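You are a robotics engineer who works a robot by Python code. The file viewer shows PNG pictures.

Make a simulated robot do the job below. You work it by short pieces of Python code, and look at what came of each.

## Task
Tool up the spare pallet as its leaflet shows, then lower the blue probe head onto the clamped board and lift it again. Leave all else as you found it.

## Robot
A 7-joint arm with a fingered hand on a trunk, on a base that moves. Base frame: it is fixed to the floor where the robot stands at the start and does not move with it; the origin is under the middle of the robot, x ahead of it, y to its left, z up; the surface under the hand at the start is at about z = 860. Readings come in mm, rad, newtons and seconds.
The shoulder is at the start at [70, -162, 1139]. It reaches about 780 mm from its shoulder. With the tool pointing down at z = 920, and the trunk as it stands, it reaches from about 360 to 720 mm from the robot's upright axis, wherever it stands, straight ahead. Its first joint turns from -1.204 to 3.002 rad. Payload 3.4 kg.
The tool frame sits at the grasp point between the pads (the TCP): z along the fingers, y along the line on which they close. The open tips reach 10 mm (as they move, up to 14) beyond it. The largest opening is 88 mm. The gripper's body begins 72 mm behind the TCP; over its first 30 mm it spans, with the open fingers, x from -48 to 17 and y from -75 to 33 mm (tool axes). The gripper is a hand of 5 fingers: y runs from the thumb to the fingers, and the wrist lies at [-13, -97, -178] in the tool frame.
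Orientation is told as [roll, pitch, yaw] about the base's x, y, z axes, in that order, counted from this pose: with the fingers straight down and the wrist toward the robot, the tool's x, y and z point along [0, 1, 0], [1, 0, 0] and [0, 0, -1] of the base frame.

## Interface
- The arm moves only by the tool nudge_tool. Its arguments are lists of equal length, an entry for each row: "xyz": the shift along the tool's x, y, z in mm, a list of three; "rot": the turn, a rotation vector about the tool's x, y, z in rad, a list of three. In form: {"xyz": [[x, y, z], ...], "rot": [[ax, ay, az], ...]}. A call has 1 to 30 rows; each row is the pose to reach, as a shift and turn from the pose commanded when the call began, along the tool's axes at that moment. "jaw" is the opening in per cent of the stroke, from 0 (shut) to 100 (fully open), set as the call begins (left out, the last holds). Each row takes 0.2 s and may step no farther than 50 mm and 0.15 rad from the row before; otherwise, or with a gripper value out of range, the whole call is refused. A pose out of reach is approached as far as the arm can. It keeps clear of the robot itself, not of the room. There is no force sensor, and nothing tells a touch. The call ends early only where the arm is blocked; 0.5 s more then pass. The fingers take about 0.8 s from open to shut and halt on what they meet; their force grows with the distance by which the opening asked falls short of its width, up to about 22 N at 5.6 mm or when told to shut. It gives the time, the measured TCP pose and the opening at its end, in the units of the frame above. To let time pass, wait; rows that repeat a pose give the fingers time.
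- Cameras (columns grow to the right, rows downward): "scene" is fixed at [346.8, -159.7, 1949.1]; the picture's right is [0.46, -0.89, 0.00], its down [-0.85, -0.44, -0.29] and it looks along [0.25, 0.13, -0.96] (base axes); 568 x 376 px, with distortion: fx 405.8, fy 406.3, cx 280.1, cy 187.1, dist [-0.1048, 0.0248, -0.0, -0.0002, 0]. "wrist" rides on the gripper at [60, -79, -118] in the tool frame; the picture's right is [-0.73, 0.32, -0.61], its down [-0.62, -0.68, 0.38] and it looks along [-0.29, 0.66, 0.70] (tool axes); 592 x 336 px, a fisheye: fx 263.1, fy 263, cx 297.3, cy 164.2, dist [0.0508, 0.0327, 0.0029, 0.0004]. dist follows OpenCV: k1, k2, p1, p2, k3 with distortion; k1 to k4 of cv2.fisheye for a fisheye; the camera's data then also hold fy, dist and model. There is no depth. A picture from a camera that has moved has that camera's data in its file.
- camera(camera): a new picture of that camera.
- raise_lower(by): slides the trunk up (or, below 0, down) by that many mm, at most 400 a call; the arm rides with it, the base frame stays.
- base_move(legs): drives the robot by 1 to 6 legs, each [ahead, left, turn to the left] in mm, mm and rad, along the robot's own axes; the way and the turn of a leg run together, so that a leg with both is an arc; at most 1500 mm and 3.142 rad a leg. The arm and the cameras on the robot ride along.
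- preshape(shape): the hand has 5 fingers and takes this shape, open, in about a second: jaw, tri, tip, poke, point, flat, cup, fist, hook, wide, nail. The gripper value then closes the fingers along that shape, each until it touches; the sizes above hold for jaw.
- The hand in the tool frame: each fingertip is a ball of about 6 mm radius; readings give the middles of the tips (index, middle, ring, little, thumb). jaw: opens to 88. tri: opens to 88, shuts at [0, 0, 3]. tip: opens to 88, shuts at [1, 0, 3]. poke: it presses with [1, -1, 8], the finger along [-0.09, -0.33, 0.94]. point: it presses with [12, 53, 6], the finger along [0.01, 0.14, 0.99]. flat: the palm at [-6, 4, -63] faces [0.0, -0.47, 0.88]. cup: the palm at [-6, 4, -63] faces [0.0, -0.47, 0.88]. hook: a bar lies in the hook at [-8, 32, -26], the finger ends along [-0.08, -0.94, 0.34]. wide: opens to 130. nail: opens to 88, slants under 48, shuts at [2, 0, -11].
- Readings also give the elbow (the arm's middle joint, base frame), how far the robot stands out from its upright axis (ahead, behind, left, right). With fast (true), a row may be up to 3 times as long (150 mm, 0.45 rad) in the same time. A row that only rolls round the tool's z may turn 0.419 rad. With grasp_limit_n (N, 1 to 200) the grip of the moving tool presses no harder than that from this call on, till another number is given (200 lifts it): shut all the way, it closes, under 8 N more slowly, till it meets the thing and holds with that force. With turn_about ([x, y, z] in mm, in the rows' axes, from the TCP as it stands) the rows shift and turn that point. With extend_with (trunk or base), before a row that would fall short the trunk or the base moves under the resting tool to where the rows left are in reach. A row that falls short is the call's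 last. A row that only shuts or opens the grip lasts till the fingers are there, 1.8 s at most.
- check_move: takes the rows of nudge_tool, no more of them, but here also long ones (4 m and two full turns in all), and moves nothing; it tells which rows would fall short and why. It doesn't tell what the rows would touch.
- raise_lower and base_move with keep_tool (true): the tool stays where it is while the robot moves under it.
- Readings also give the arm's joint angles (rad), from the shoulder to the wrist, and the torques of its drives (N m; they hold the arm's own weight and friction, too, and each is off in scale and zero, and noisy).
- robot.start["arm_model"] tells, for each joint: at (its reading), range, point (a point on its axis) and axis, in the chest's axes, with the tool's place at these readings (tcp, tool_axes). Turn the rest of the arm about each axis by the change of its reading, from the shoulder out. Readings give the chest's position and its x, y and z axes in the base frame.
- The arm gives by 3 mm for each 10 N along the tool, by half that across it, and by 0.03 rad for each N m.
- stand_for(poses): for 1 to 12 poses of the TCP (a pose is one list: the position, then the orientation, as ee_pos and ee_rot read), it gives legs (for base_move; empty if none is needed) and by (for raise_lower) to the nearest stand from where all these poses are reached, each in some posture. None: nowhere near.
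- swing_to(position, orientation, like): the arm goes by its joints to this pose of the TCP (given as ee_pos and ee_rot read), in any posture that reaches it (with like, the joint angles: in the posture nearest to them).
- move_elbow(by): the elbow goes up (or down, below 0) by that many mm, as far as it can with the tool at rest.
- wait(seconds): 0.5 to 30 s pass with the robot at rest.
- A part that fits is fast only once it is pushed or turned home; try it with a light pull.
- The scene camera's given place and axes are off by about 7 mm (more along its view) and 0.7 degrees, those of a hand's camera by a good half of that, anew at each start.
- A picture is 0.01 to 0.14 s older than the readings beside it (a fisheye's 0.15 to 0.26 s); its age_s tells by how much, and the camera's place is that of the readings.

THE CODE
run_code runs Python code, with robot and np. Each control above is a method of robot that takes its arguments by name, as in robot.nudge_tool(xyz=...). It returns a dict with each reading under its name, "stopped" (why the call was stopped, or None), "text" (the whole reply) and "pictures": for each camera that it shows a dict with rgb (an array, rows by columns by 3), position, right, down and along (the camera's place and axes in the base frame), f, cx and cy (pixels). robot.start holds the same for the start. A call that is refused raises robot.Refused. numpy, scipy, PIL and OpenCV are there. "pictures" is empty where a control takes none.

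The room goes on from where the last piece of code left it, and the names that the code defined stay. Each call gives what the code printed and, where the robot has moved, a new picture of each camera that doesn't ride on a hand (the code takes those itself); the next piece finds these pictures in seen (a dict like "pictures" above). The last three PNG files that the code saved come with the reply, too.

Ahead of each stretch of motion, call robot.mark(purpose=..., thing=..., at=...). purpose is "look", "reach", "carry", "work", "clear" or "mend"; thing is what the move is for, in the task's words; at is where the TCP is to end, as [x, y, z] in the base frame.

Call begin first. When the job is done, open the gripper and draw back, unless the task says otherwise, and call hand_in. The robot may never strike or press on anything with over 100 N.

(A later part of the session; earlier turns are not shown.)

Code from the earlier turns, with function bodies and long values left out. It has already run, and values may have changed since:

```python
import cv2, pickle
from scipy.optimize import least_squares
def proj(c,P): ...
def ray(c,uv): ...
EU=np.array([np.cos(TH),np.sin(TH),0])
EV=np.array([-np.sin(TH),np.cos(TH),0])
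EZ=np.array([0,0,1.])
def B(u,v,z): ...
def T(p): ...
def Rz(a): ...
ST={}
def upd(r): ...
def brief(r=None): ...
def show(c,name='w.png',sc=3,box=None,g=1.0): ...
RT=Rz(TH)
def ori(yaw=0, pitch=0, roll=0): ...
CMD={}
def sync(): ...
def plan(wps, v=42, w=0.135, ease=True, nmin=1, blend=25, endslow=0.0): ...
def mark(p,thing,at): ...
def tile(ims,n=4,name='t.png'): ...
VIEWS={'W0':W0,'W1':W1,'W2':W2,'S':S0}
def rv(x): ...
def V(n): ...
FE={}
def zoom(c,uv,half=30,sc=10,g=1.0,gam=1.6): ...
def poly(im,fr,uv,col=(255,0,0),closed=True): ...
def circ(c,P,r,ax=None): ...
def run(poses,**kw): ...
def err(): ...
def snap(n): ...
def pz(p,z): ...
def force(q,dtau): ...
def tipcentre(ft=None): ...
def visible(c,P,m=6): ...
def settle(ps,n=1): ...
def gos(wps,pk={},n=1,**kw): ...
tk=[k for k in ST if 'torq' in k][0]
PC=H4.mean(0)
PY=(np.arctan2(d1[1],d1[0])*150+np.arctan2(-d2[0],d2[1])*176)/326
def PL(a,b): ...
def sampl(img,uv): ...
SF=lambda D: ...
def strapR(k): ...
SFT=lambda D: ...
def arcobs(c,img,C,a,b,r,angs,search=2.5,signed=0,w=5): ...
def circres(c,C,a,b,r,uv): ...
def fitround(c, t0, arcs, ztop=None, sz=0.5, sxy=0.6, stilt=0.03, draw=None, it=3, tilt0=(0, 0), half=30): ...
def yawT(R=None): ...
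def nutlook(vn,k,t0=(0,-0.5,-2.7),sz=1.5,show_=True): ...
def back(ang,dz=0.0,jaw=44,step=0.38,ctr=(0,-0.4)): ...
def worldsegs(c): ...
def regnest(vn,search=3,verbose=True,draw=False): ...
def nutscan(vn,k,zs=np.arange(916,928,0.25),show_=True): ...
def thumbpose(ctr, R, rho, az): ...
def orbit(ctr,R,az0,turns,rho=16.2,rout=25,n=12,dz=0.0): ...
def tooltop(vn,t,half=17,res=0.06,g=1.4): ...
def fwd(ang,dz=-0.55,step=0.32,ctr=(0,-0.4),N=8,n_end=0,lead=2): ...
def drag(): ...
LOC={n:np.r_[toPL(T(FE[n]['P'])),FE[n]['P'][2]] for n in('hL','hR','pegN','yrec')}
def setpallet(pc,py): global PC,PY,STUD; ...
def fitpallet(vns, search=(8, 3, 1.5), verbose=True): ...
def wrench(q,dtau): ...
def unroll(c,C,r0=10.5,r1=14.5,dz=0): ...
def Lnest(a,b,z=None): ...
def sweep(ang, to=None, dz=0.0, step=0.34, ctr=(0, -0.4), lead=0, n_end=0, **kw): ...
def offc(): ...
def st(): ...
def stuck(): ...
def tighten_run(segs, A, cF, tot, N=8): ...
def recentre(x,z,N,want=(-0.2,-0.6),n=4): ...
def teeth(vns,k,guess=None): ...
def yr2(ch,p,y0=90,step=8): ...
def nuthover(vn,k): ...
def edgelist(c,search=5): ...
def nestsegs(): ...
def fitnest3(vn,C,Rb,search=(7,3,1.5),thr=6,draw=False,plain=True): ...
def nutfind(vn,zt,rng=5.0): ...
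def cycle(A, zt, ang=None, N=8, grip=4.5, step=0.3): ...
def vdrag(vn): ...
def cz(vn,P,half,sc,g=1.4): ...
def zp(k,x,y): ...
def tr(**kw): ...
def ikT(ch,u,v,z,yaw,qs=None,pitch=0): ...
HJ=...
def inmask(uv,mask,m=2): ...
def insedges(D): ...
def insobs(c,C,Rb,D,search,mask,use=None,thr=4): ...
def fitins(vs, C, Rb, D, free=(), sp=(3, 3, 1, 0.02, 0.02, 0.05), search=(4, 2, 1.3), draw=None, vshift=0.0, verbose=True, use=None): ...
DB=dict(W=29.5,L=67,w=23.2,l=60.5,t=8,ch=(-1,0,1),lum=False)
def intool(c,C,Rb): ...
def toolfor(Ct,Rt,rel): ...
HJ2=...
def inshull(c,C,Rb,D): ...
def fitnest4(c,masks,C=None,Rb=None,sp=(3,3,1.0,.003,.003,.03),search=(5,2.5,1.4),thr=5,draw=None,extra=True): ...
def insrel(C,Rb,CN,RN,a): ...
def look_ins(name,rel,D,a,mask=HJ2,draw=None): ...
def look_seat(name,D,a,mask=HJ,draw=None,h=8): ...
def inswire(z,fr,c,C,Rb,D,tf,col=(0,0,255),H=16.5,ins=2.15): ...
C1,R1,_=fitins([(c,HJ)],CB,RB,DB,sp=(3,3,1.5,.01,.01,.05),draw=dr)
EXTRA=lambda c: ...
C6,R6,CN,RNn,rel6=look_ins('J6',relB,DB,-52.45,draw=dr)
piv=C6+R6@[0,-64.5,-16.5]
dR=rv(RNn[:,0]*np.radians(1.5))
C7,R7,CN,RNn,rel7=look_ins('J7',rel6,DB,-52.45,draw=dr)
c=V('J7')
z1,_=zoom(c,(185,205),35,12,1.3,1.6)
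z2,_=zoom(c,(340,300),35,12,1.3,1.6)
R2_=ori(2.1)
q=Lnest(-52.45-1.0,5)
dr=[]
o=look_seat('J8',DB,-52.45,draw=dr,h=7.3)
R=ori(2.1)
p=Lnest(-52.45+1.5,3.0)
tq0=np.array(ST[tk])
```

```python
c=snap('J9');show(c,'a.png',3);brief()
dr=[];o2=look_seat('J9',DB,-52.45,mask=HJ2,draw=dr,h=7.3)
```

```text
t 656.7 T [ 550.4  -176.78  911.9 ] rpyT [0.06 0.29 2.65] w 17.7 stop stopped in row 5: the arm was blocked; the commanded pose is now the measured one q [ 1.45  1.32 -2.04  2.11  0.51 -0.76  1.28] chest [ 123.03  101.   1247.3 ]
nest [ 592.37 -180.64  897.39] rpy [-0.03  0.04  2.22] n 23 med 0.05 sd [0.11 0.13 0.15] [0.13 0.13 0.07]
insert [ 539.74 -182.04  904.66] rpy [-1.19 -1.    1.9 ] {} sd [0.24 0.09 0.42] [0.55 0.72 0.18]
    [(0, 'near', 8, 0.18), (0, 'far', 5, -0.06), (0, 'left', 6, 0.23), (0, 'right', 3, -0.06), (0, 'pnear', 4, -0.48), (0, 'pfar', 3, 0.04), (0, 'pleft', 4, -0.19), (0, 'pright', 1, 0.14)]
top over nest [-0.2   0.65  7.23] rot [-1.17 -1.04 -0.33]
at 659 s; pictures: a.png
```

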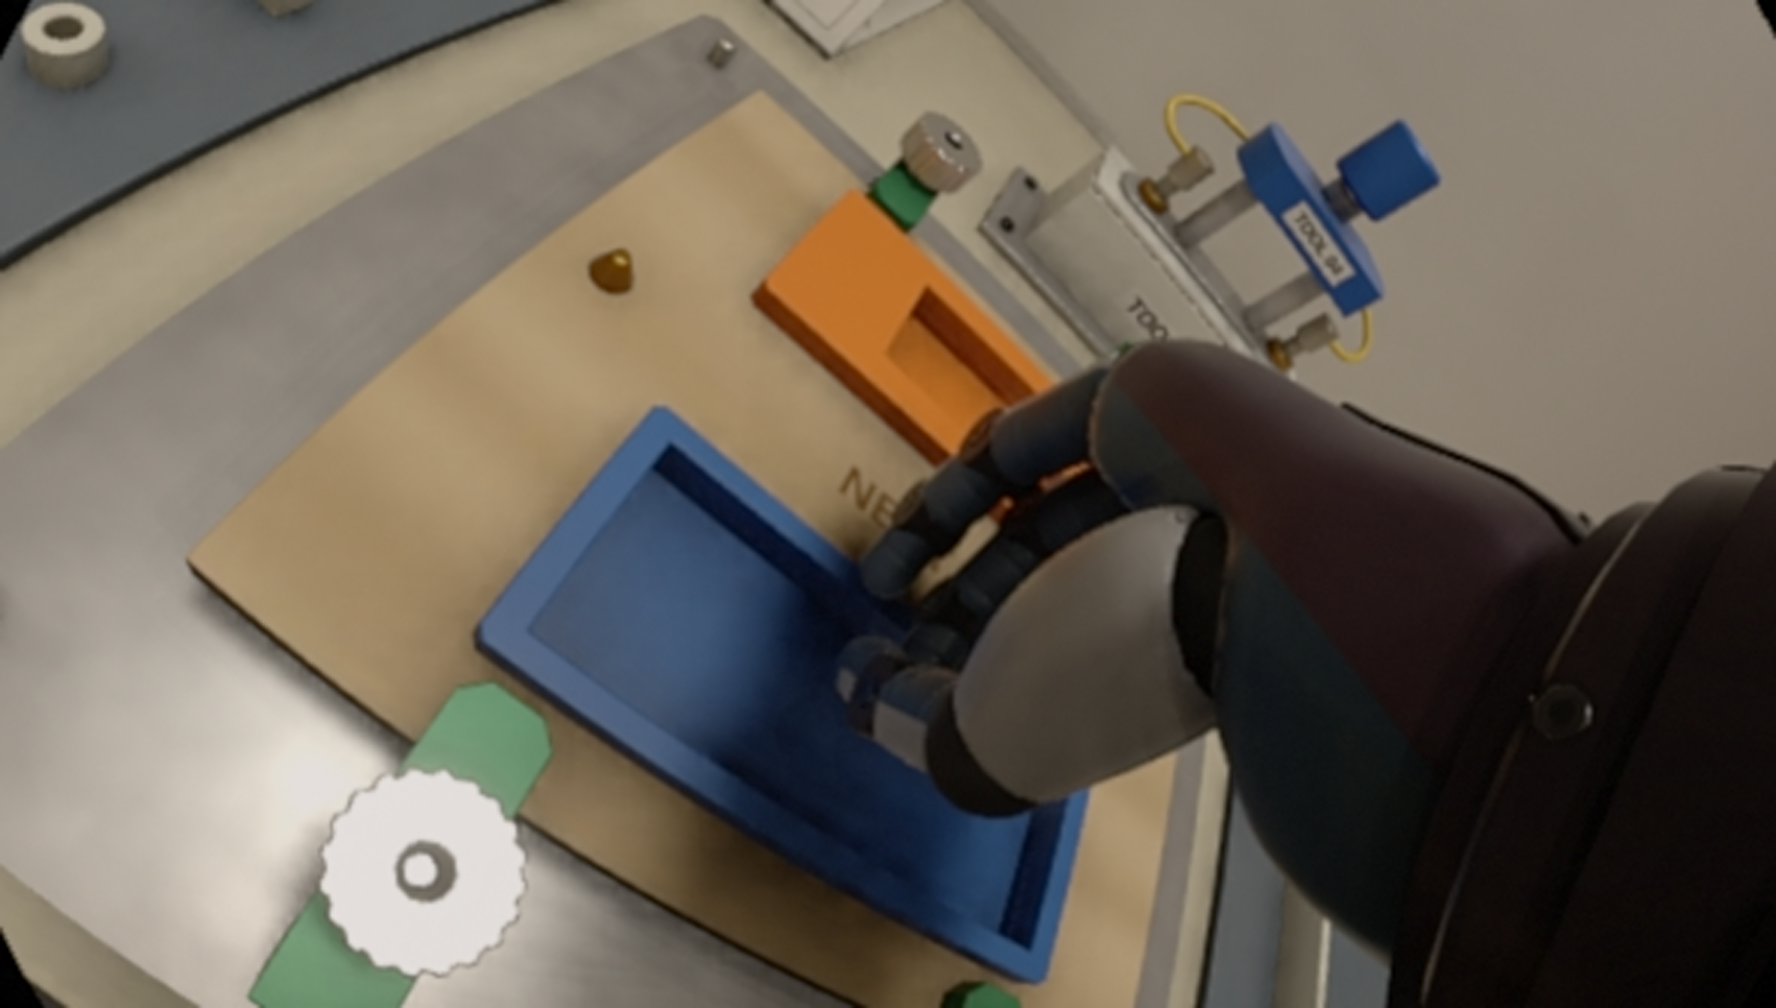

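```python
def insedgelist(n,oo,D,a,mask,h=7.2):
    c=V(n);C,Rb,CN,RN=oo;ob=insobs(c,C,Rb,D,1.5,mask)
    for k in dict.fromkeys(x[0] for x in ob):
        if k=='lnear': continue
        uv=np.array([x[1] for x in ob if x[0]==k]);d=ray(c,uv)@RN;o_=RN.T@(c['position']-CN);P=o_+d*((h-o_[2])/d[:,2])[:,None]-[a,0,0]
        ax=1 if 'left' in k or 'right' in k else 0
        print(' ',k,P[:,ax].round(1),'at',P[:,1-ax].round(0))
print('J8');insedgelist('J8',o,DB,-52.45,HJ)
print('J9');insedgelist('J9',o2,DB,-52.45,HJ2)
print('J1 tray');insedgelist('J1',(C1,R1,C1-[0,0,7.2],RT@Rz(np.radians(0.93))),DB,0,HJ)
```

```text
J8
  near [-29.4 -29.7 -29.8 -29.7 -29.7 -29.7 -29.7] at [-58. -47.  17.  28.  38.  49.  59.]
  far [29.5 29.3 29.3 29.4 29.2 29.1 29.3 29.2] at [-15.  -5.   6.  17.  27.  38.  49.  59.]
  left [68.  68.  67.9 68.  68.  67.8] at [-22. -13.  -5.   4.  12.  21.]
  right [-67.3 -67.4] at [-22. -13.]
  pnear [-23.8 -24.1 -24.3 -24.2] at [ 8. 23. 38. 52.]
  pfar [23.2 23.3 23.3 23.3] at [ 8. 23. 37. 52.]
  pleft [61.5 61.5 61.3 61.1] at [-17.  -6.   5.  16.]
J9
  near [-29.6 -29.8 -29.9 -29.7 -29.7 -29.8 -29.7 -29.7] at [-58. -47. -37.  17.  28.  38.  49.  59.]
  far [29.2 29.3 29.2 29.3 29.3] at [16. 27. 38. 48. 59.]
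  left [67.7 67.6 67.6 67.7 67.7 67.7] at [-22. -13.  -5.   4.  12.  21.]
  right [-67.8 -67.6 -67.6] at [-22. -13.  -4.]
  pnear [-23.9 -24.  -24.3 -24.3] at [-51.  23.  38.  52.]
  pfar [23.5 23.4 23.4] at [22. 37. 52.]
  pleft [61.3 61.3 61.1 60.9] at [-17.  -6.   5.  16.]
  pright [-60.8] at [-16.]
J1 tray
  near [-29.2 -29.3 -29.5 -29.5 -29.5 -29.5 -29.5] at [-59. -48.  16.  27.  37.  48.  58.]
  far [29.4 29.5 29.5 29.3 29.2 29.2 29.3] at [-5.  5. 16. 27. 37. 48. 58.]
  left [67.2 67.3 67.2 67.2 67.4 67.2] at [-22. -13.  -5.   4.  13.  21.]
  right [-67.7 -67.7] at [-21. -13.]
  pnear [-23.7 -23.8 -23.8 -23.8] at [ 7. 22. 37. 51.]
  pfar [23.5 23.5 23.5 23.3] at [ 7. 22. 37. 51.]
  pleft [60.4 60.4 60.4 60.4] at [-16.  -6.   5.  16.]
at 659 s; pictures: none, as the robot has not moved
```

```python
for k in['r1','r2','y','pegN','yrec']: print(k,T(FE[k]['P']),FE[k]['r'],FE[k]['pol'],list(FE[k]['obs'].keys()))
print(LOC)
cand=[]
for n in VIEWS:
    if VIEWS[n]['model']!='fisheye': continue
    c=V(n)
    row=[]
    for k in['r1','r2','y']:
        P=FE[k]['P'];d=np.linalg.norm(P-c['position'])
        row.append(round(d) if visible(c,P,15) else 9999)
    if min(row)<300: cand.append((min(row),n,row,T(c['position']).round(0)))
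for x in sorted(cand,key=lambda x:x[0])[:25]: print(x)
```

```text
r1 [693.39 277.14 884.03] 10 -1 ['S', 'W1', 'W2']
r2 [689.24 136.08 884.02] 10 -1 ['S', 'W0', 'W1', 'W2', 'S1']
y [696.98 190.45 880.46] 12.5 -1 ['S', 'W0', 'W1', 'W2']
pegN [460.53 -49.37 885.05] 3.8 0 ['H1', 'H4', 'H6', 'H9', 'W0', 'W2', 'H10', 'H11', 'H12', 'H13', 'S1h', 'S2h']
yrec [ 471.2  -314.88  876.87] 13.375 0 ['P3h', 'S1h', 'S1i', 'S1j', 'S1k', 'U3h', 'U3i']
{'hL': array([ -0.03,  94.15, 897.9 ]), 'hR': array([ 35.  , -94.31, 897.9 ]), 'pegN': array([-127.3 ,  135.76,  885.05]), 'yrec': array([-126.24, -129.97,  876.87])}
(132, 'S1g', [9999, 132, 9999], array([ 691.,  134., 1016.]))
(151, 'S1', [9999, 151, 9999], array([ 691.,  133., 1035.]))
(154, 'S2', [9999, 161, 154], array([ 689.,  194., 1034.]))
(261, 'N1g', [9999, 261, 9999], array([ 461.,  101., 1006.]))
(272, 'N1', [9999, 272, 292], array([ 460.,  100., 1026.]))
(283, 'N2', [9999, 9999, 283], array([ 456.,  154., 1024.]))
at 659 s; pictures: none, as the robot has not moved
```

```python
ims=[]
for n,k in[('S1g','r2'),('S2','y'),('N1g','r2'),('N1','y'),('W2','r1'),('S2','r2')]:
    c=V(n);P=FE[k]['P'];d=np.linalg.norm(P-c['position']);h=int(max(14,20*263/d));z,fr=zoom(c,proj(c,P-[0,0,5])[0],h,int(280/h),1.3,1.7);poly(z,fr,circ(c,P,FE[k]['r']),(0,255,255));poly(z,fr,circ(c,pz(P,866),FE[k]['r']),(0,255,0));ims.append(z)
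tile(ims,3,'a.png')
ims=[]
for n,P in[('I4',B(*PL(127,135.8),883)),('J8',B(*PL(-127.3,135.8),883)),('I0',B(*PL(-127.3,135.8),883)),('I0b',B(*PL(-126.2,-130),877)),('S1j',FE['yrec']['P']*0+B(471.2+4,-314.9+2,877)),('U3i',B(471,-313,877))]:
    c=V(n);d=np.linalg.norm(P-c['position']);h=int(max(14,20*263/d));z,fr=zoom(c,proj(c,P)[0],h,int(280/h),1.2,1.5);ims.append(z)
tile(ims,3,'b.png')
ims=[]
for n in['W1','W2','W3','I0','W0']:
    c=V(n);uv=proj(c,B(815,310,905))[0];print(n,uv);z,fr=zoom(c,uv,35,8,1.2,1.5);ims.append(z)
tile(ims,3,'c.png')
```

```text
W1 [173.83  48.4 ]
W2 [215.75 -32.01]
W3 [417.64  94.92]
I0 [353.87  31.75]
W0 [ 63.18 -53.16]
at 659 s; pictures: a.png, b.png, c.png
```

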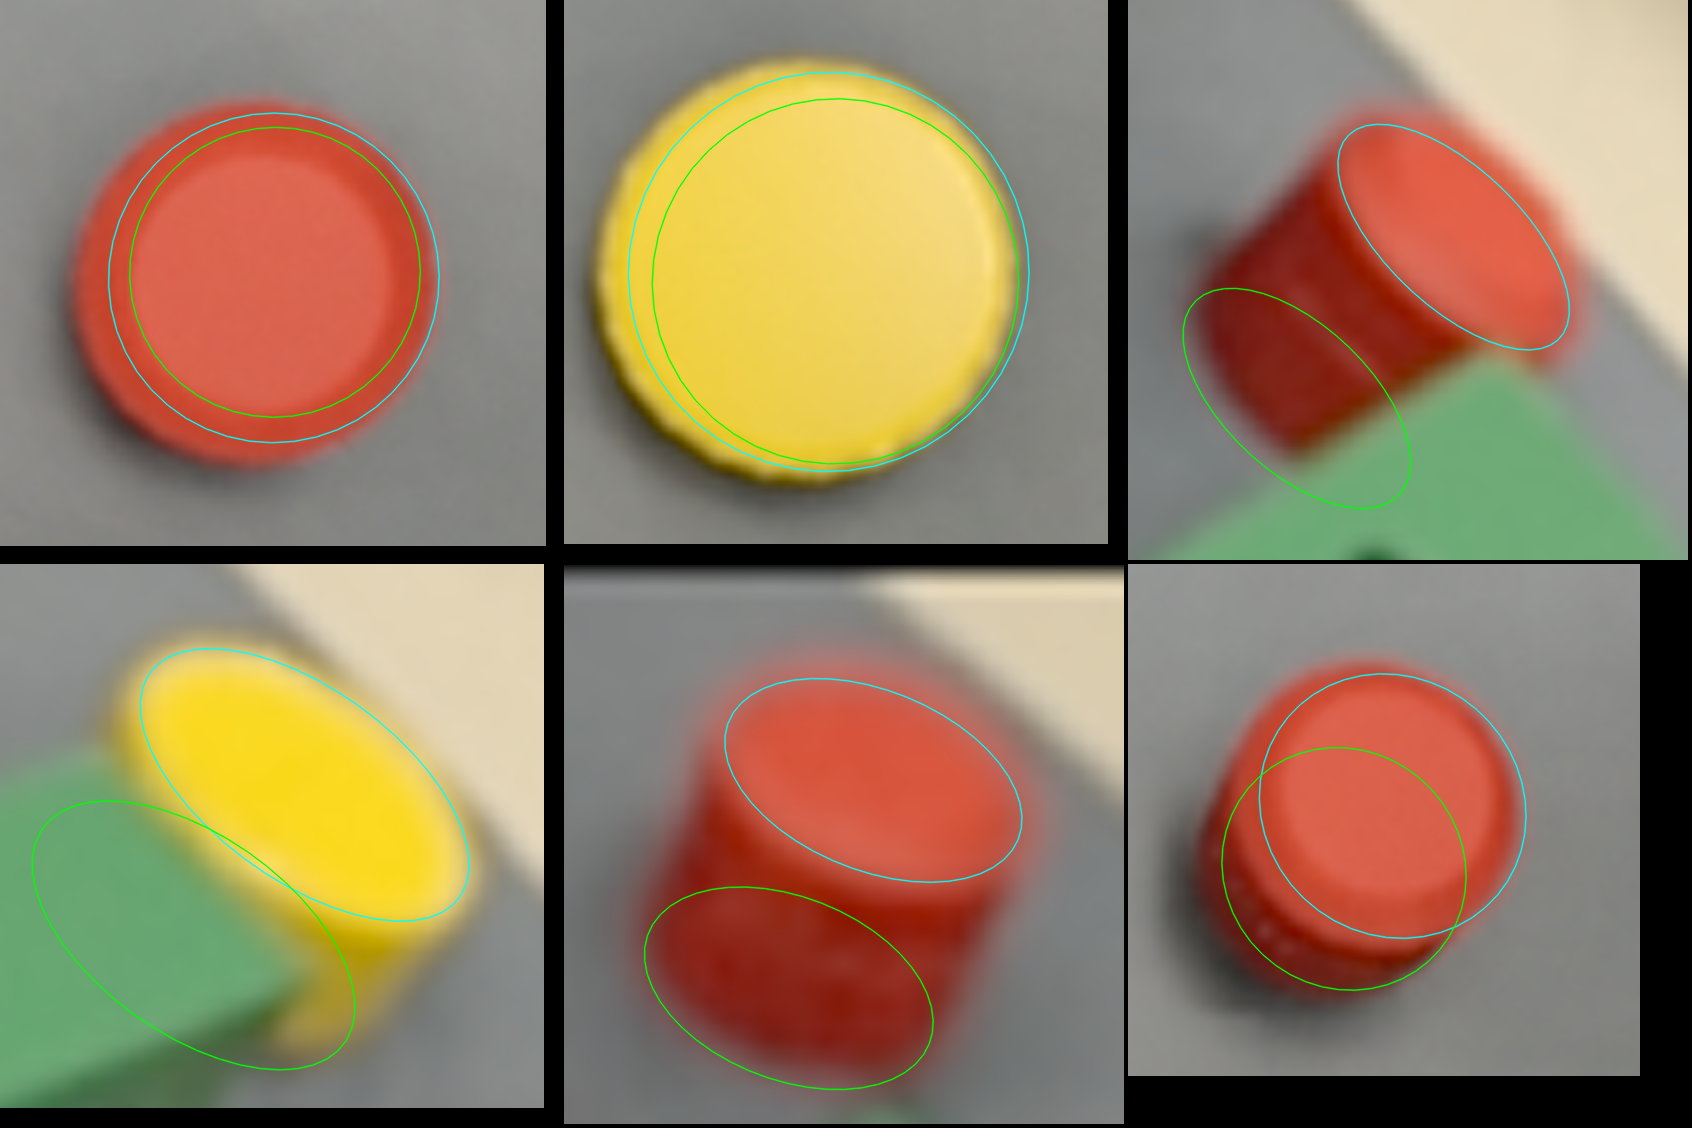

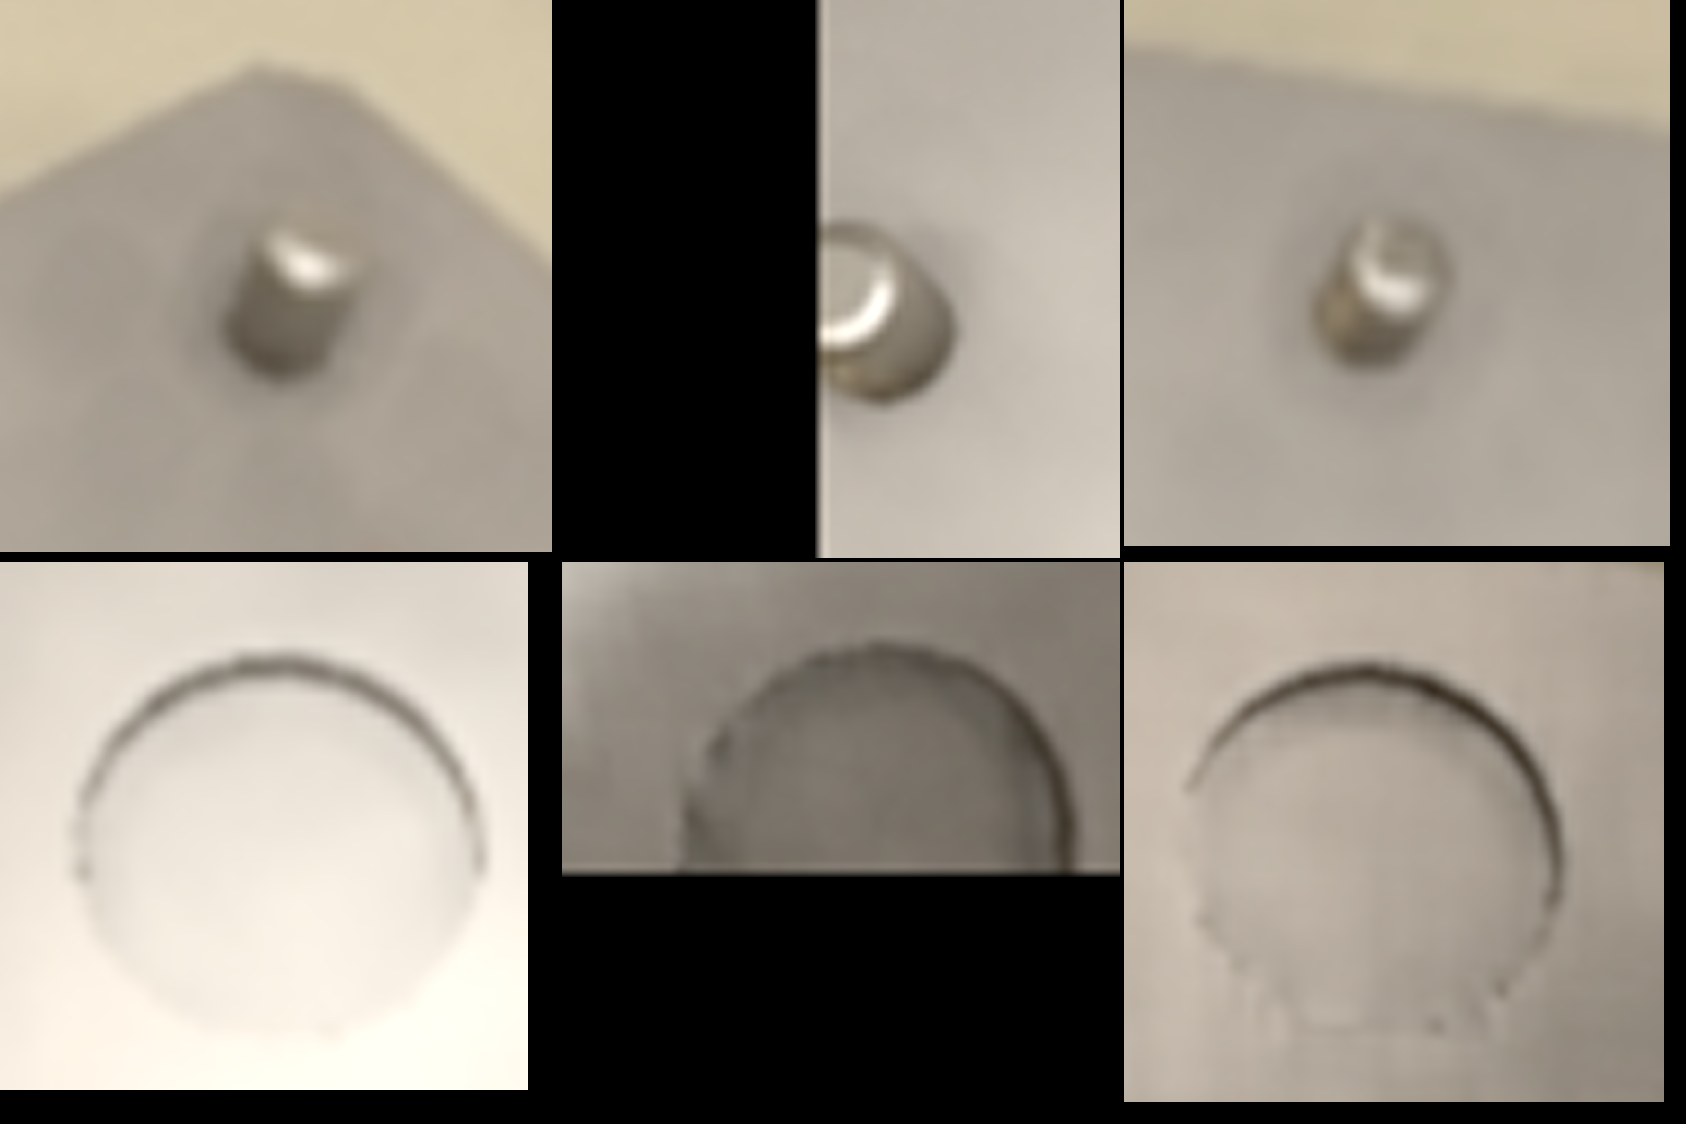

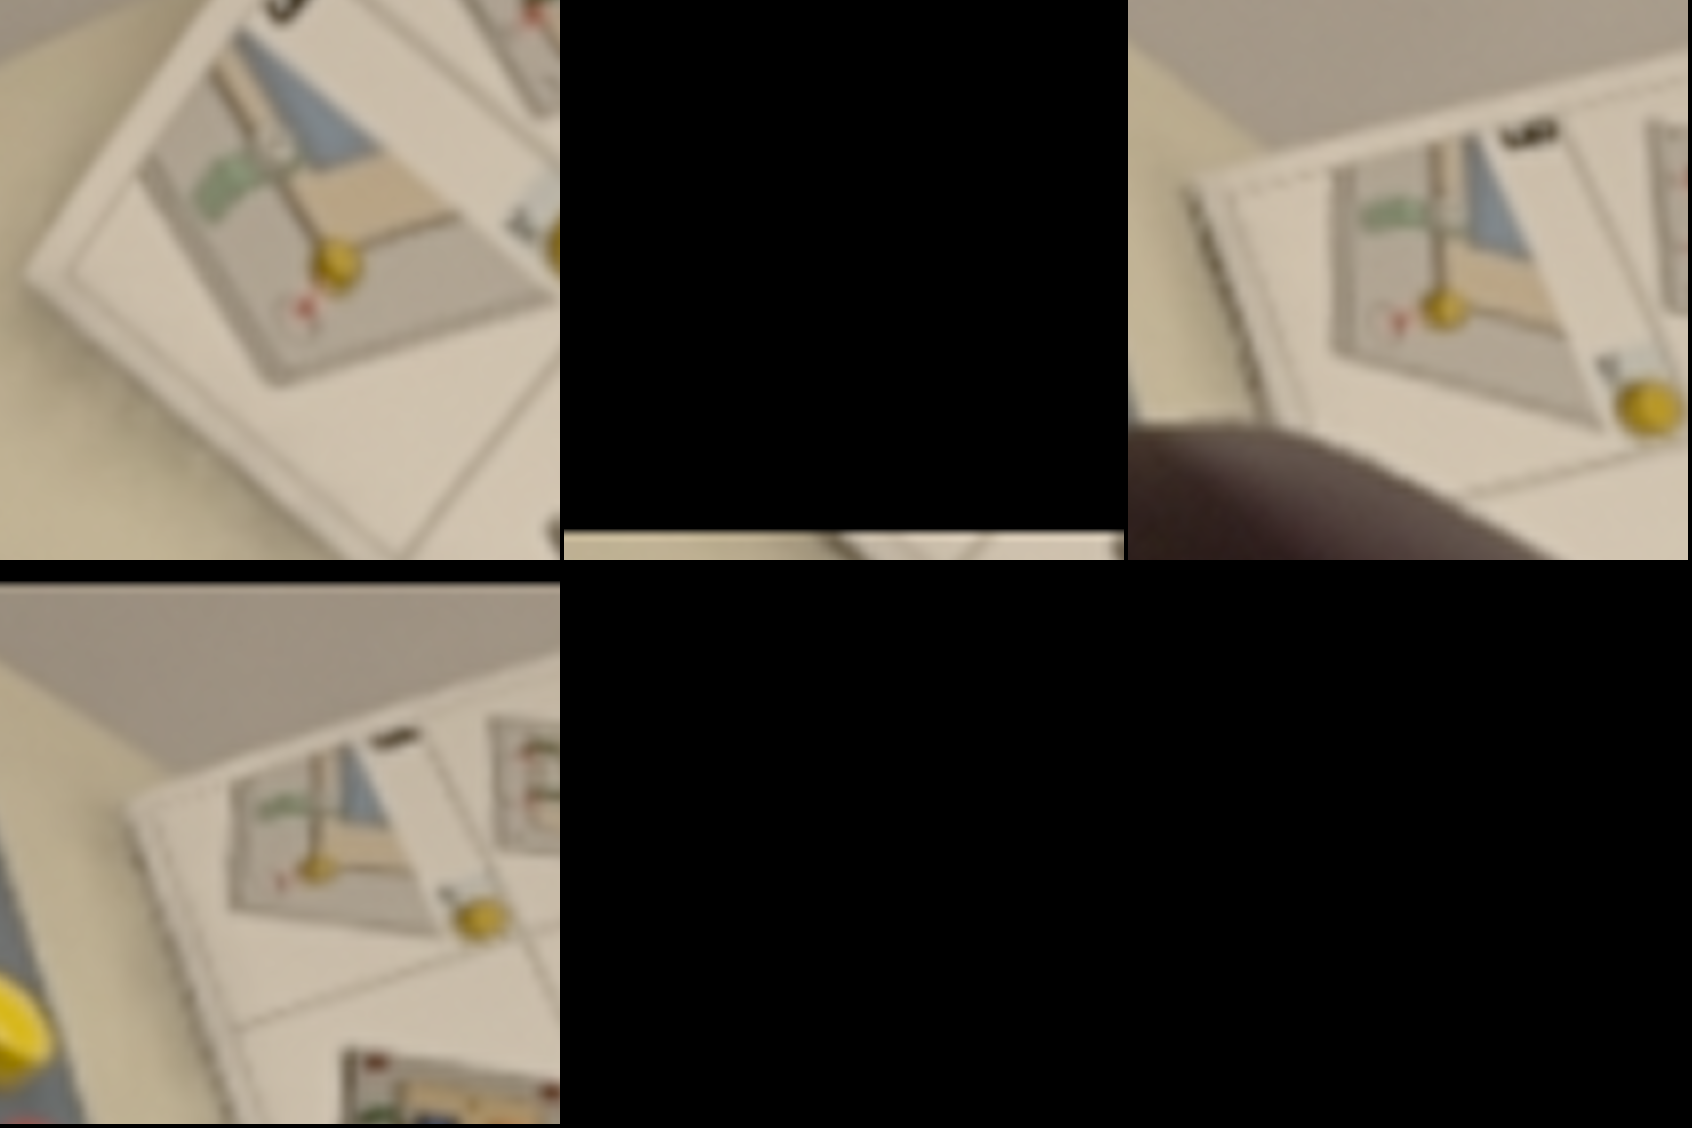

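```python
AN=np.radians(np.arange(0,360,4));CS=np.c_[np.cos(AN),np.sin(AN)]
def revpts(C,dn,prof):
    a=np.cross(dn,EV);a/=np.linalg.norm(a);b=np.cross(dn,a)
    return np.concatenate([C+dn*d+r*(CS[:,:1]*a+CS[:,1:]*b) for r,d in prof])
def silobs(c,img,C,dn,prof,search,ok=None,n=48,thr=6):
    uv=proj(c,revpts(C,dn,prof));h=cv2.convexHull(uv.astype(np.float32))[:,0].astype(float)
    h=np.r_[h,h[:1]];s=np.r_[0,np.cumsum(np.linalg.norm(np.diff(h,axis=0),axis=1))];ctr=h.mean(0);out=[]
    f=lambda x:np.array([np.interp(x%s[-1],s,h[:,k]) for k in(0,1)])
    for x in np.arange(n)/n*s[-1]:
        m=f(x);d=f(x+0.7)-f(x-0.7);d/=np.linalg.norm(d);nn=np.array([d[1],-d[0]])
        if nn@(m-ctr)<0: nn=-nn
        if not(4<m[0]<c['rgbf'].shape[1]-4 and 4<m[1]<c['rgbf'].shape[0]-4): continue
        offs=np.arange(-search-1,search+1.001,0.1)
        v=sampl(img,m+offs[:,None,None]*nn+np.linspace(-.8,.8,3)[None,:,None]*d).reshape(len(offs),3).mean(1)
        g=v[:-20]-v[20:];i=g.argmax()
        if 0<i<len(g)-1 and g[i]>thr:
            p=m+offs[10+i]*nn
            if ok is None or ok(c,p,nn): out.append((p,nn))
    return out
def silres(c,C,dn,prof,ob):
    uv=proj(c,revpts(C,dn,prof));P=np.array([o[0] for o in ob]);N=np.array([o[1] for o in ob])
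    return (P*N).sum(1)-(uv@N.T).max(0)
def rgbat(c,p): return np.array([sampl(c['rgbf'][...,k].copy(),np.array(p)[None,None,:]).ravel()[0] for k in range(3)])
def okbg(c,p,nn):
    o=rgbat(c,p+nn*3);return o.mean()>35 and o[1]-o[0]<14
def fitrev(vs,C,prof,par,ch,sp=(2,2,2),search=(3,1.5,1.2),ok=okbg,draw=None,vshift=0.5,tilt=0,dn0=None,thr=6,verbose=True):
    # prof(par)->[(r,depth)], par: dict name->(value,sigma)
    dn0=-EZ if dn0 is None else dn0
    ks=list(par);nk=len(ks);x=np.zeros(5+nk+3*len(vs));imgs=[c['rgbf']@np.array(ch,np.float32) for c in vs];C0=C
    def geo(x):
        d=dn0+tilt*(x[3]*EU+x[4]*EV);d/=np.linalg.norm(d);pv={k:par[k][0]+par[k][1]*x[5+i] for i,k in enumerate(ks)}
        return C0+x[0]*sp[0]*EU+x[1]*sp[1]*EV+x[2]*sp[2]*EZ,d,pv,x[5+nk:].reshape(-1,3)*vshift
    for sr in search:
        C,d,pv,sh=geo(x);ob=[silobs(c,im,C+s,d,prof(pv),sr,ok,thr=thr) for c,im,s in zip(vs,imgs,sh)]
        def res(x):
            C,d,pv,sh=geo(x);return np.r_[np.concatenate([silres(c,C+s,d,prof(pv),o)/0.5 for c,s,o in zip(vs,sh,ob) if o]),x]
        r=least_squares(res,x,loss='soft_l1',f_scale=1.2,diff_step=None);x=r.x
    C,d,pv,sh=geo(x)
    if verbose: print('top',T(C),'axis',T(d).round(3),{k:round(float(v),2) for k,v in pv.items()},[(len(o),round(float(np.median(np.abs(silres(c,C+s,d,prof(pv),o)))),2)) for c,s,o in zip(vs,sh,ob) if o])
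    if draw is not None:
        for c,s,o in zip(vs,sh,ob):
            ds=np.linalg.norm(C-c['position']);h=int(max(14,22*c['f']/ds));z,fr=zoom(c,proj(c,C+d*8)[0],h,int(230/h),1.3,1.7)
            a=np.cross(d,EV);a/=np.linalg.norm(a)
            for r_,dd in prof(pv): poly(z,fr,circ(c,C+s+d*dd,r_,(a,np.cross(d,a))),(0,255,255))
            for p,n in o: cv2.circle(z,tuple(((p-fr[:2])*fr[2]).astype(int)),2,(0,0,255),-1)
            draw.append(z)
    return C,d,pv
capprof=lambda p:[(p['r0'],0),(p['R'],p['c']),(p['R'],p['H'])]
RED=(1,-1,0);YEL=(.5,.5,-1)
dr=[]
C,d,pv=fitrev([V(n) for n in['S1g','S1','S2','N1g','N1','W2','I0']],B(688.5,137,885.3),capprof,dict(r0=(7.9,.1),R=(11.1,.5),c=(3,1),H=(19,2)),RED,draw=dr);CR2=C;CAP=pv
C,d,pv=fitrev([V(n) for n in['W2','W1','I0']],B(693,277.5,T(C)[2]),capprof,{k:(v,.01) for k,v in pv.items()},RED,sp=(2,2,.2),draw=dr);CR1=C
C,d,pv=fitrev([V(n) for n in['S2','N1','N2','W2','I0','W3']],B(696,191.5,880.4),capprof,dict(r0=(12,.3),R=(13.1,.5),c=(1,.3),H=(14,2)),YEL,draw=dr);CY=C;PUCK=pv
tile(dr[:12],4,'a.png');tile(dr[12:],4,'b.png')
```

```text
top [689.66 136.32 886.75] axis [ 0.  0. -1.] {'r0': 7.9, 'R': 10.71, 'c': 2.82, 'H': 18.91} [(37, 0.09), (37, 0.1), (34, 0.1), (36, 0.12), (38, 0.1), (44, 0.18), (48, 0.29)]
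top [693.94 277.37 886.59] axis [ 0.  0. -1.] {'r0': 7.9, 'R': 10.71, 'c': 2.82, 'H': 18.91} [(45, 0.1), (48, 0.29), (48, 0.3)]
top [697.91 190.78 880.06] axis [ 0.  0. -1.] {'r0': 11.97, 'R': 12.64, 'c': 0.93, 'H': 12.17} [(35, 0.1), (35, 0.12), (35, 0.12), (37, 0.14), (48, 0.21)]
at 659 s; pictures: a.png, b.png
```

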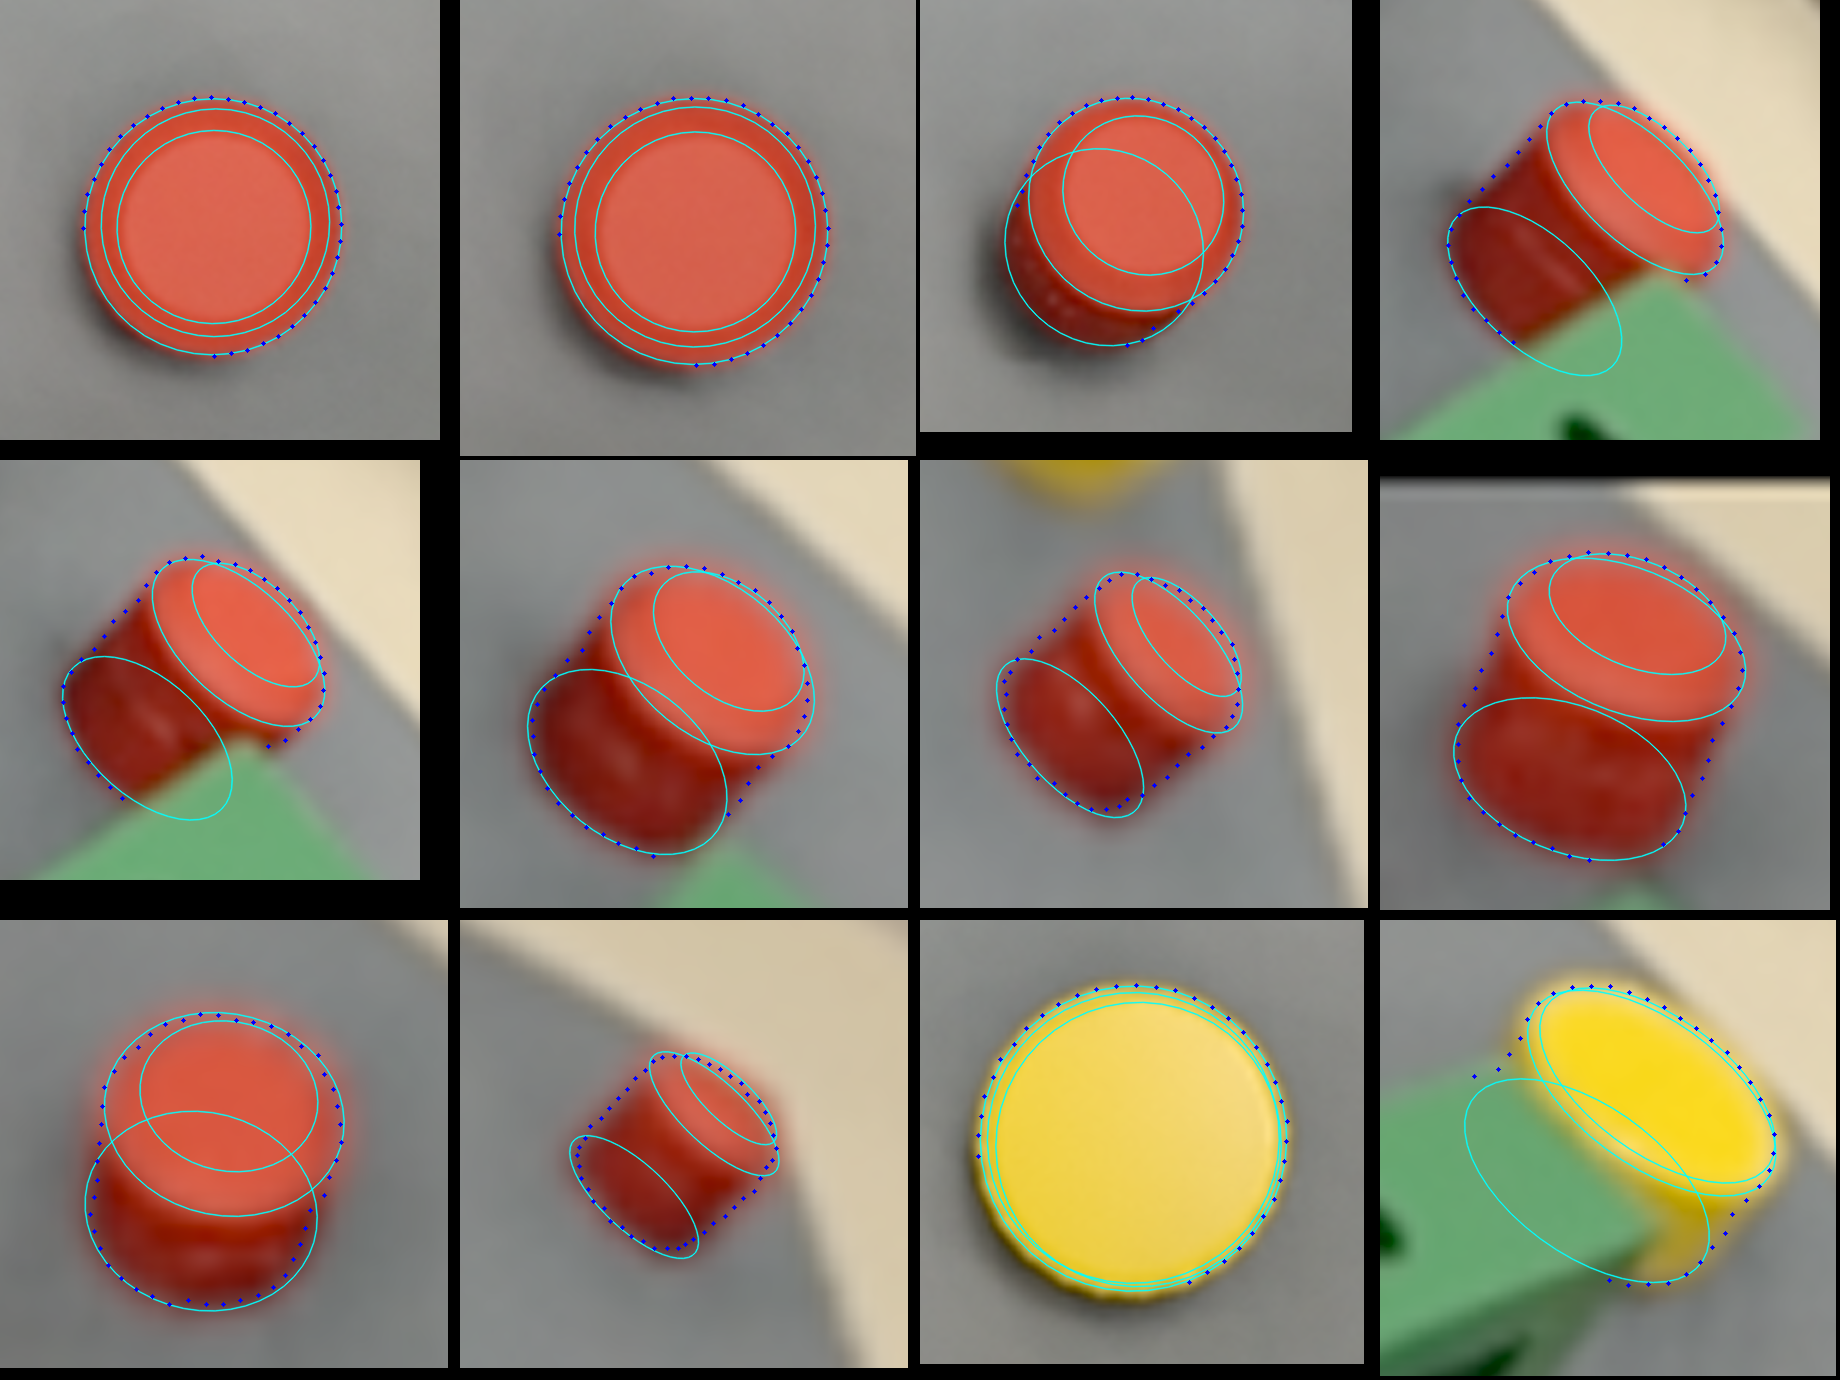

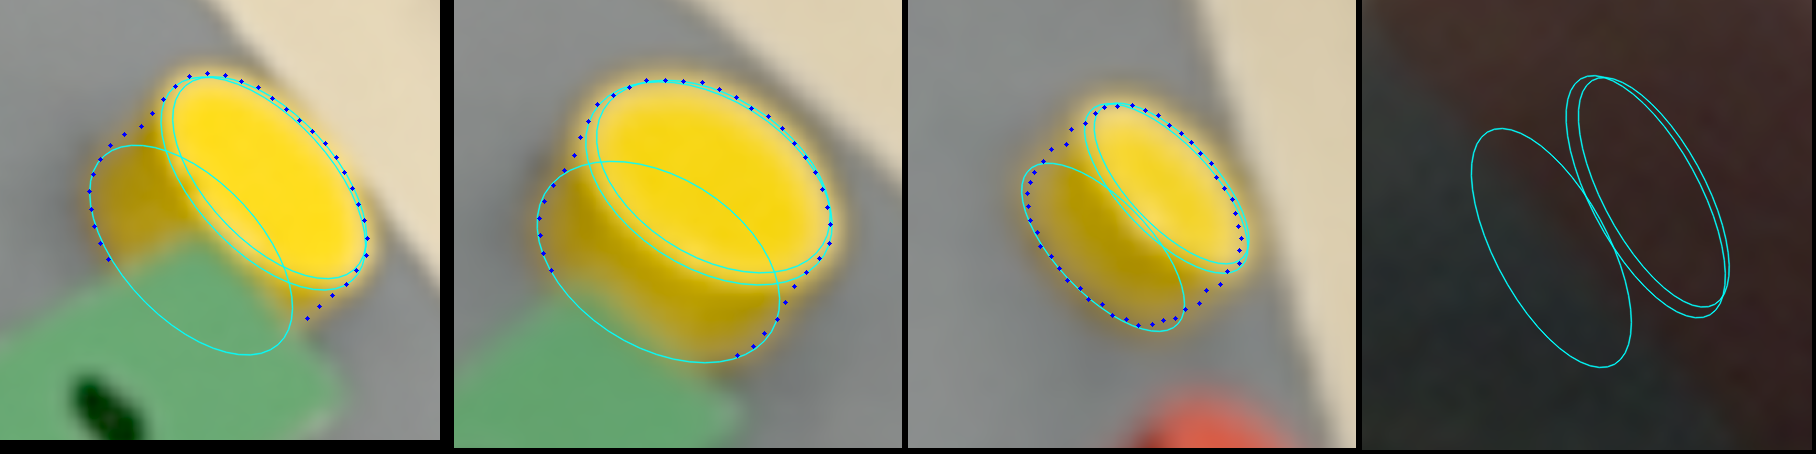

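```python
for n in['P2g','P2h','P3h','P4h','U2h','U3h','U4h']:
    print(n,VIEWS[n]['width'],tipcentre(VIEWS[n]['fingertips']),np.array(VIEWS[n]['fingertips'])[[0,1,4]].round(1).tolist())
setpallet(T(o2[2])[:2]-Rz(PY)[:2,:2]@[0,-0.7],np.radians(2.18));print(PC)
sync();p,R=CMD['p'].copy(),CMD['R'].copy()
mark('clear','blue insert',pz(p,950))
run(plan([(pz(p,930),R),(B(575,-130,958),R)],v=30),jaw=45,grasp_limit_n=20)
mark('reach','red cap',pz(CR2,884))
upd(robot.preshape(shape='tri'))
brief();print(ST['fingertips'])
```

```text
P2g 13.3 (array([-0.08, -0.12]), np.float64(14.481988706980514)) [[7.2, 12.4, 4.4], [-8.0, 12.0, 3.9], [-0.4, -14.6, 2.9]]
P2h 11.0 (array([ 1.7, -0.9]), np.float64(14.486049752737555)) [[7.2, 12.5, 3.1], [-7.6, 10.2, 4.1], [0.1, -15.3, 2.9]]
P3h 12.3 (array([ 0.15, -0.43]), np.float64(14.17023219188383)) [[7.3, 11.8, 4.0], [-7.0, 11.8, 3.1], [-0.2, -14.6, 2.6]]
P4h 14.7 (array([1.31, 1.82]), np.float64(13.852668609996112)) [[7.1, 14.4, 2.8], [-7.0, 12.9, 2.5], [0.3, -12.0, 1.4]]
U2h 19.7 (array([-1.14, -0.86]), np.float64(16.588064099441787)) [[6.8, 13.7, 3.7], [-6.6, 14.8, 3.2], [1.1, -17.3, 1.2]]
U3h 19.1 (array([ 2.47, -0.55]), np.float64(16.915398799309006)) [[6.8, 15.8, 3.8], [-6.8, 13.6, 3.4], [0.1, -17.3, 2.3]]
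U4h 20.3 (array([ 0.46, -0.35]), np.float64(17.15926483201424)) [[6.8, 15.6, 4.0], [-6.8, 15.2, 2.5], [0.9, -17.5, 2.4]]
[ 592.35 -179.94]
t 661.7 T [ 571.7  -132.07  956.5 ] rpyT [-0.    0.52  2.53] w 82.2 stop None q [ 1.52  1.21 -1.96  2.17  0.65 -0.95  1.28] chest [ 120.51  100.85 1247.5 ]
[[6.4, 49.1, 2.0], [-7.1, 49.0, 2.6], [-21.1, -5.8, -42.2], [-30.4, -6.9, -48.3], [-0.1, -48.7, 2.1]]
at 662 s; pictures: scene
```

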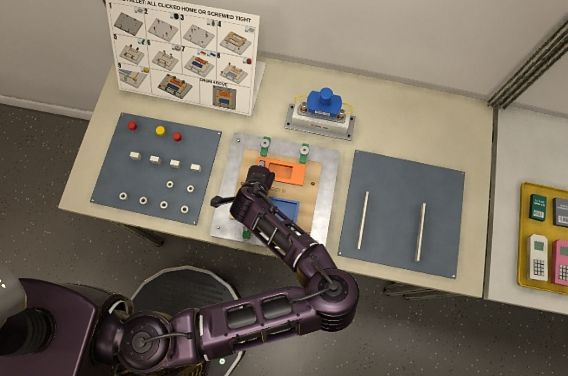

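```python
c=snap('K0');show(c,'b.png',2)
R=ori(5);tg=pz(CR2,903)
gos([(pz(tg,945)-B(20,50,0),R),(pz(tg,925),R),(tg,R)],pk=dict(endslow=1),n=2,jaw=45)
c=snap('K1');show(c,'a.png',2);brief();print(err())
dr=[];fix=lambda P:{k:(v,.01) for k,v in P.items()}
C,d,pv=fitrev([c],CR2,capprof,fix(CAP),RED,sp=(2,2,.5),draw=dr,vshift=0);CK1=C
tile(dr,1)
```

```text
t 668.1 T [687.34 134.9  901.2 ] rpyT [0.11 0.29 4.6 ] w 38.2 stop None q [ 1.35  0.25 -1.85  1.43  0.7  -1.04  1.47] chest [ 122.23  102.25 1251.  ]
(array([-2.32, -1.42, -1.8 ]), array([ 0.09,  0.3 , -0.41]))
Traceback (most recent call last):
  File "code232", line 7, in <module>
    C,d,pv=fitrev([c],CR2,capprof,fix(CAP),RED,sp=(2,2,.5),draw=dr,vshift=0);CK1=C
           ~~~~~~^^^^^^^^^^^^^^^^^^^^^^^^^^^^^^^^^^^^^^^^^^^^^^^^^^^^^^^^^^^
  File "code230", line 38, in fitrev
    r=least_squares(res,x,loss='soft_l1',f_scale=1.2,diff_step=None);x=r.x
  File "code230", line 37, in res
    C,d,pv,sh=geo(x);return np.r_[np.concatenate([silres(c,C+s,d,prof(pv),o)/0.5 for c,s,o in zip(vs,sh,ob) if o]),x]
                                  ~~~~~~~~~~~~~~^^^^^^^^^^^^^^^^^^^^^^^^^^^^^^^^^^^^^^^^^^^^^^^^^^^^^^^^^^^^^^^^^^
ValueError: need at least one array to concatenate
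at 668 s; pictures: scene, b.png, a.png
```

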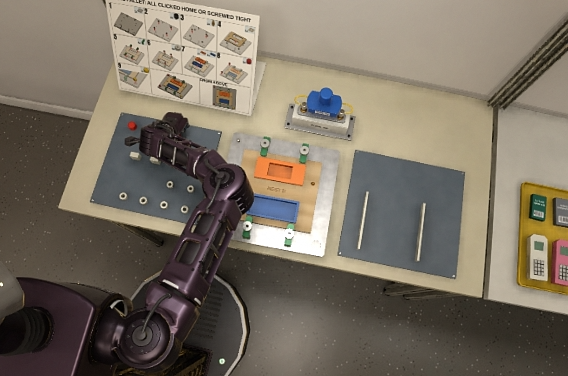

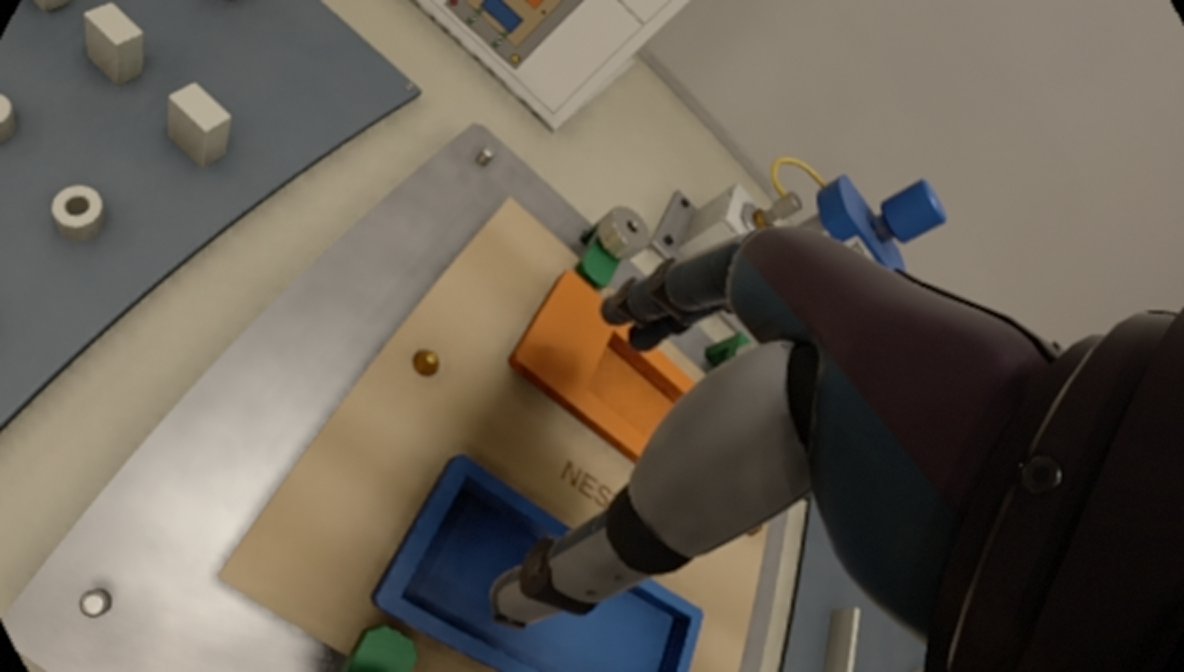

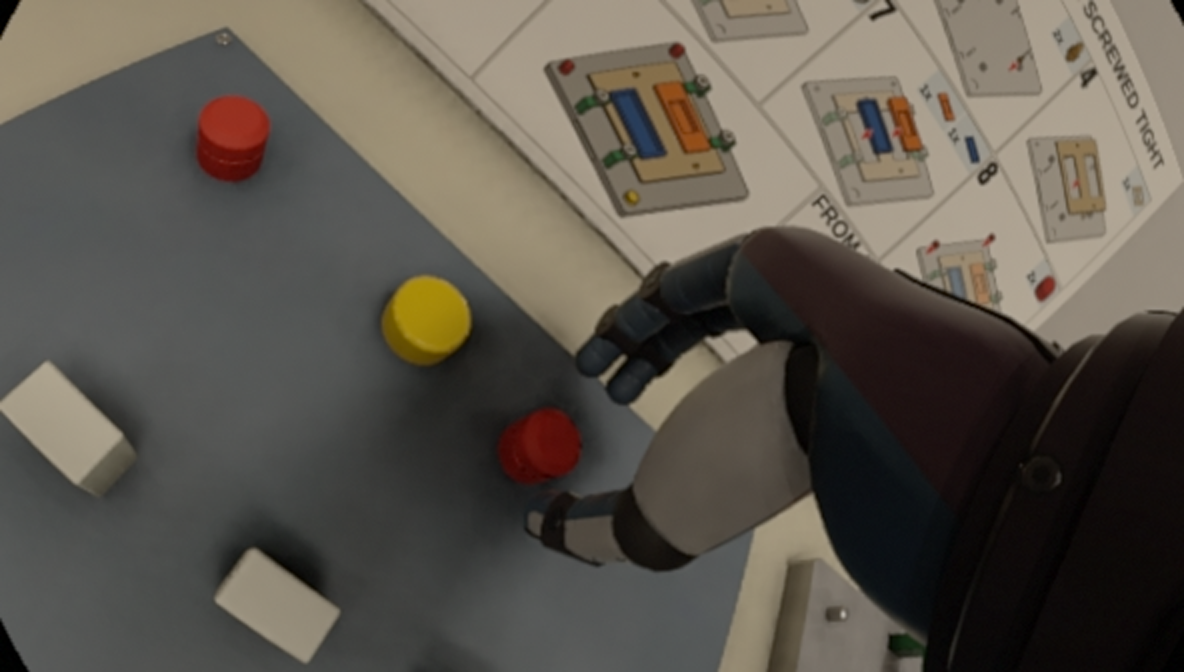

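```python
dr=[]
CK1,d,pv=fitrev([c],CR2,capprof,fix(CAP),RED,sp=(2,2,.5),draw=dr,vshift=0,ok=None)
C_,d,pv=fitrev([c,V('W2')],CR1,capprof,dict(r0=(7.9,.1),R=(10.8,.5),c=(2.8,.3),H=(19,2)),RED,sp=(2,2,1),draw=dr,vshift=0.4,ok=None);CR1=C_
C_,d,pv=fitrev([c,V('S2')],CY,capprof,dict(r0=(12,.3),R=(12.8,.5),c=(1,.3),H=(13,2)),YEL,sp=(2,2,1),draw=dr,vshift=0.4,ok=None);CY=C_
z,_=zoom(c,proj(c,CR1-[0,0,9])[0],26,9,1.5,1.7);z2,_=zoom(c,proj(c,CK1-[0,0,9])[0],26,9,2.2,2)
tile([dr[0],dr[1],dr[3],z,z2],3)
```

```text
top [688.56 136.38 887.6 ] axis [ 0.  0. -1.] {'r0': 7.9, 'R': 10.72, 'c': 2.81, 'H': 18.91} [(48, 0.17)]
top [693.68 276.9  886.69] axis [ 0.  0. -1.] {'r0': 7.91, 'R': 10.69, 'c': 2.84, 'H': 19.37} [(48, 0.09), (48, 0.11)]
top [698.2  190.63 879.95] axis [ 0.  0. -1.] {'r0': 12.0, 'R': 12.88, 'c': 1.01, 'H': 13.02} [(48, 0.08), (48, 0.09)]
at 668 s; pictures: t.png
```

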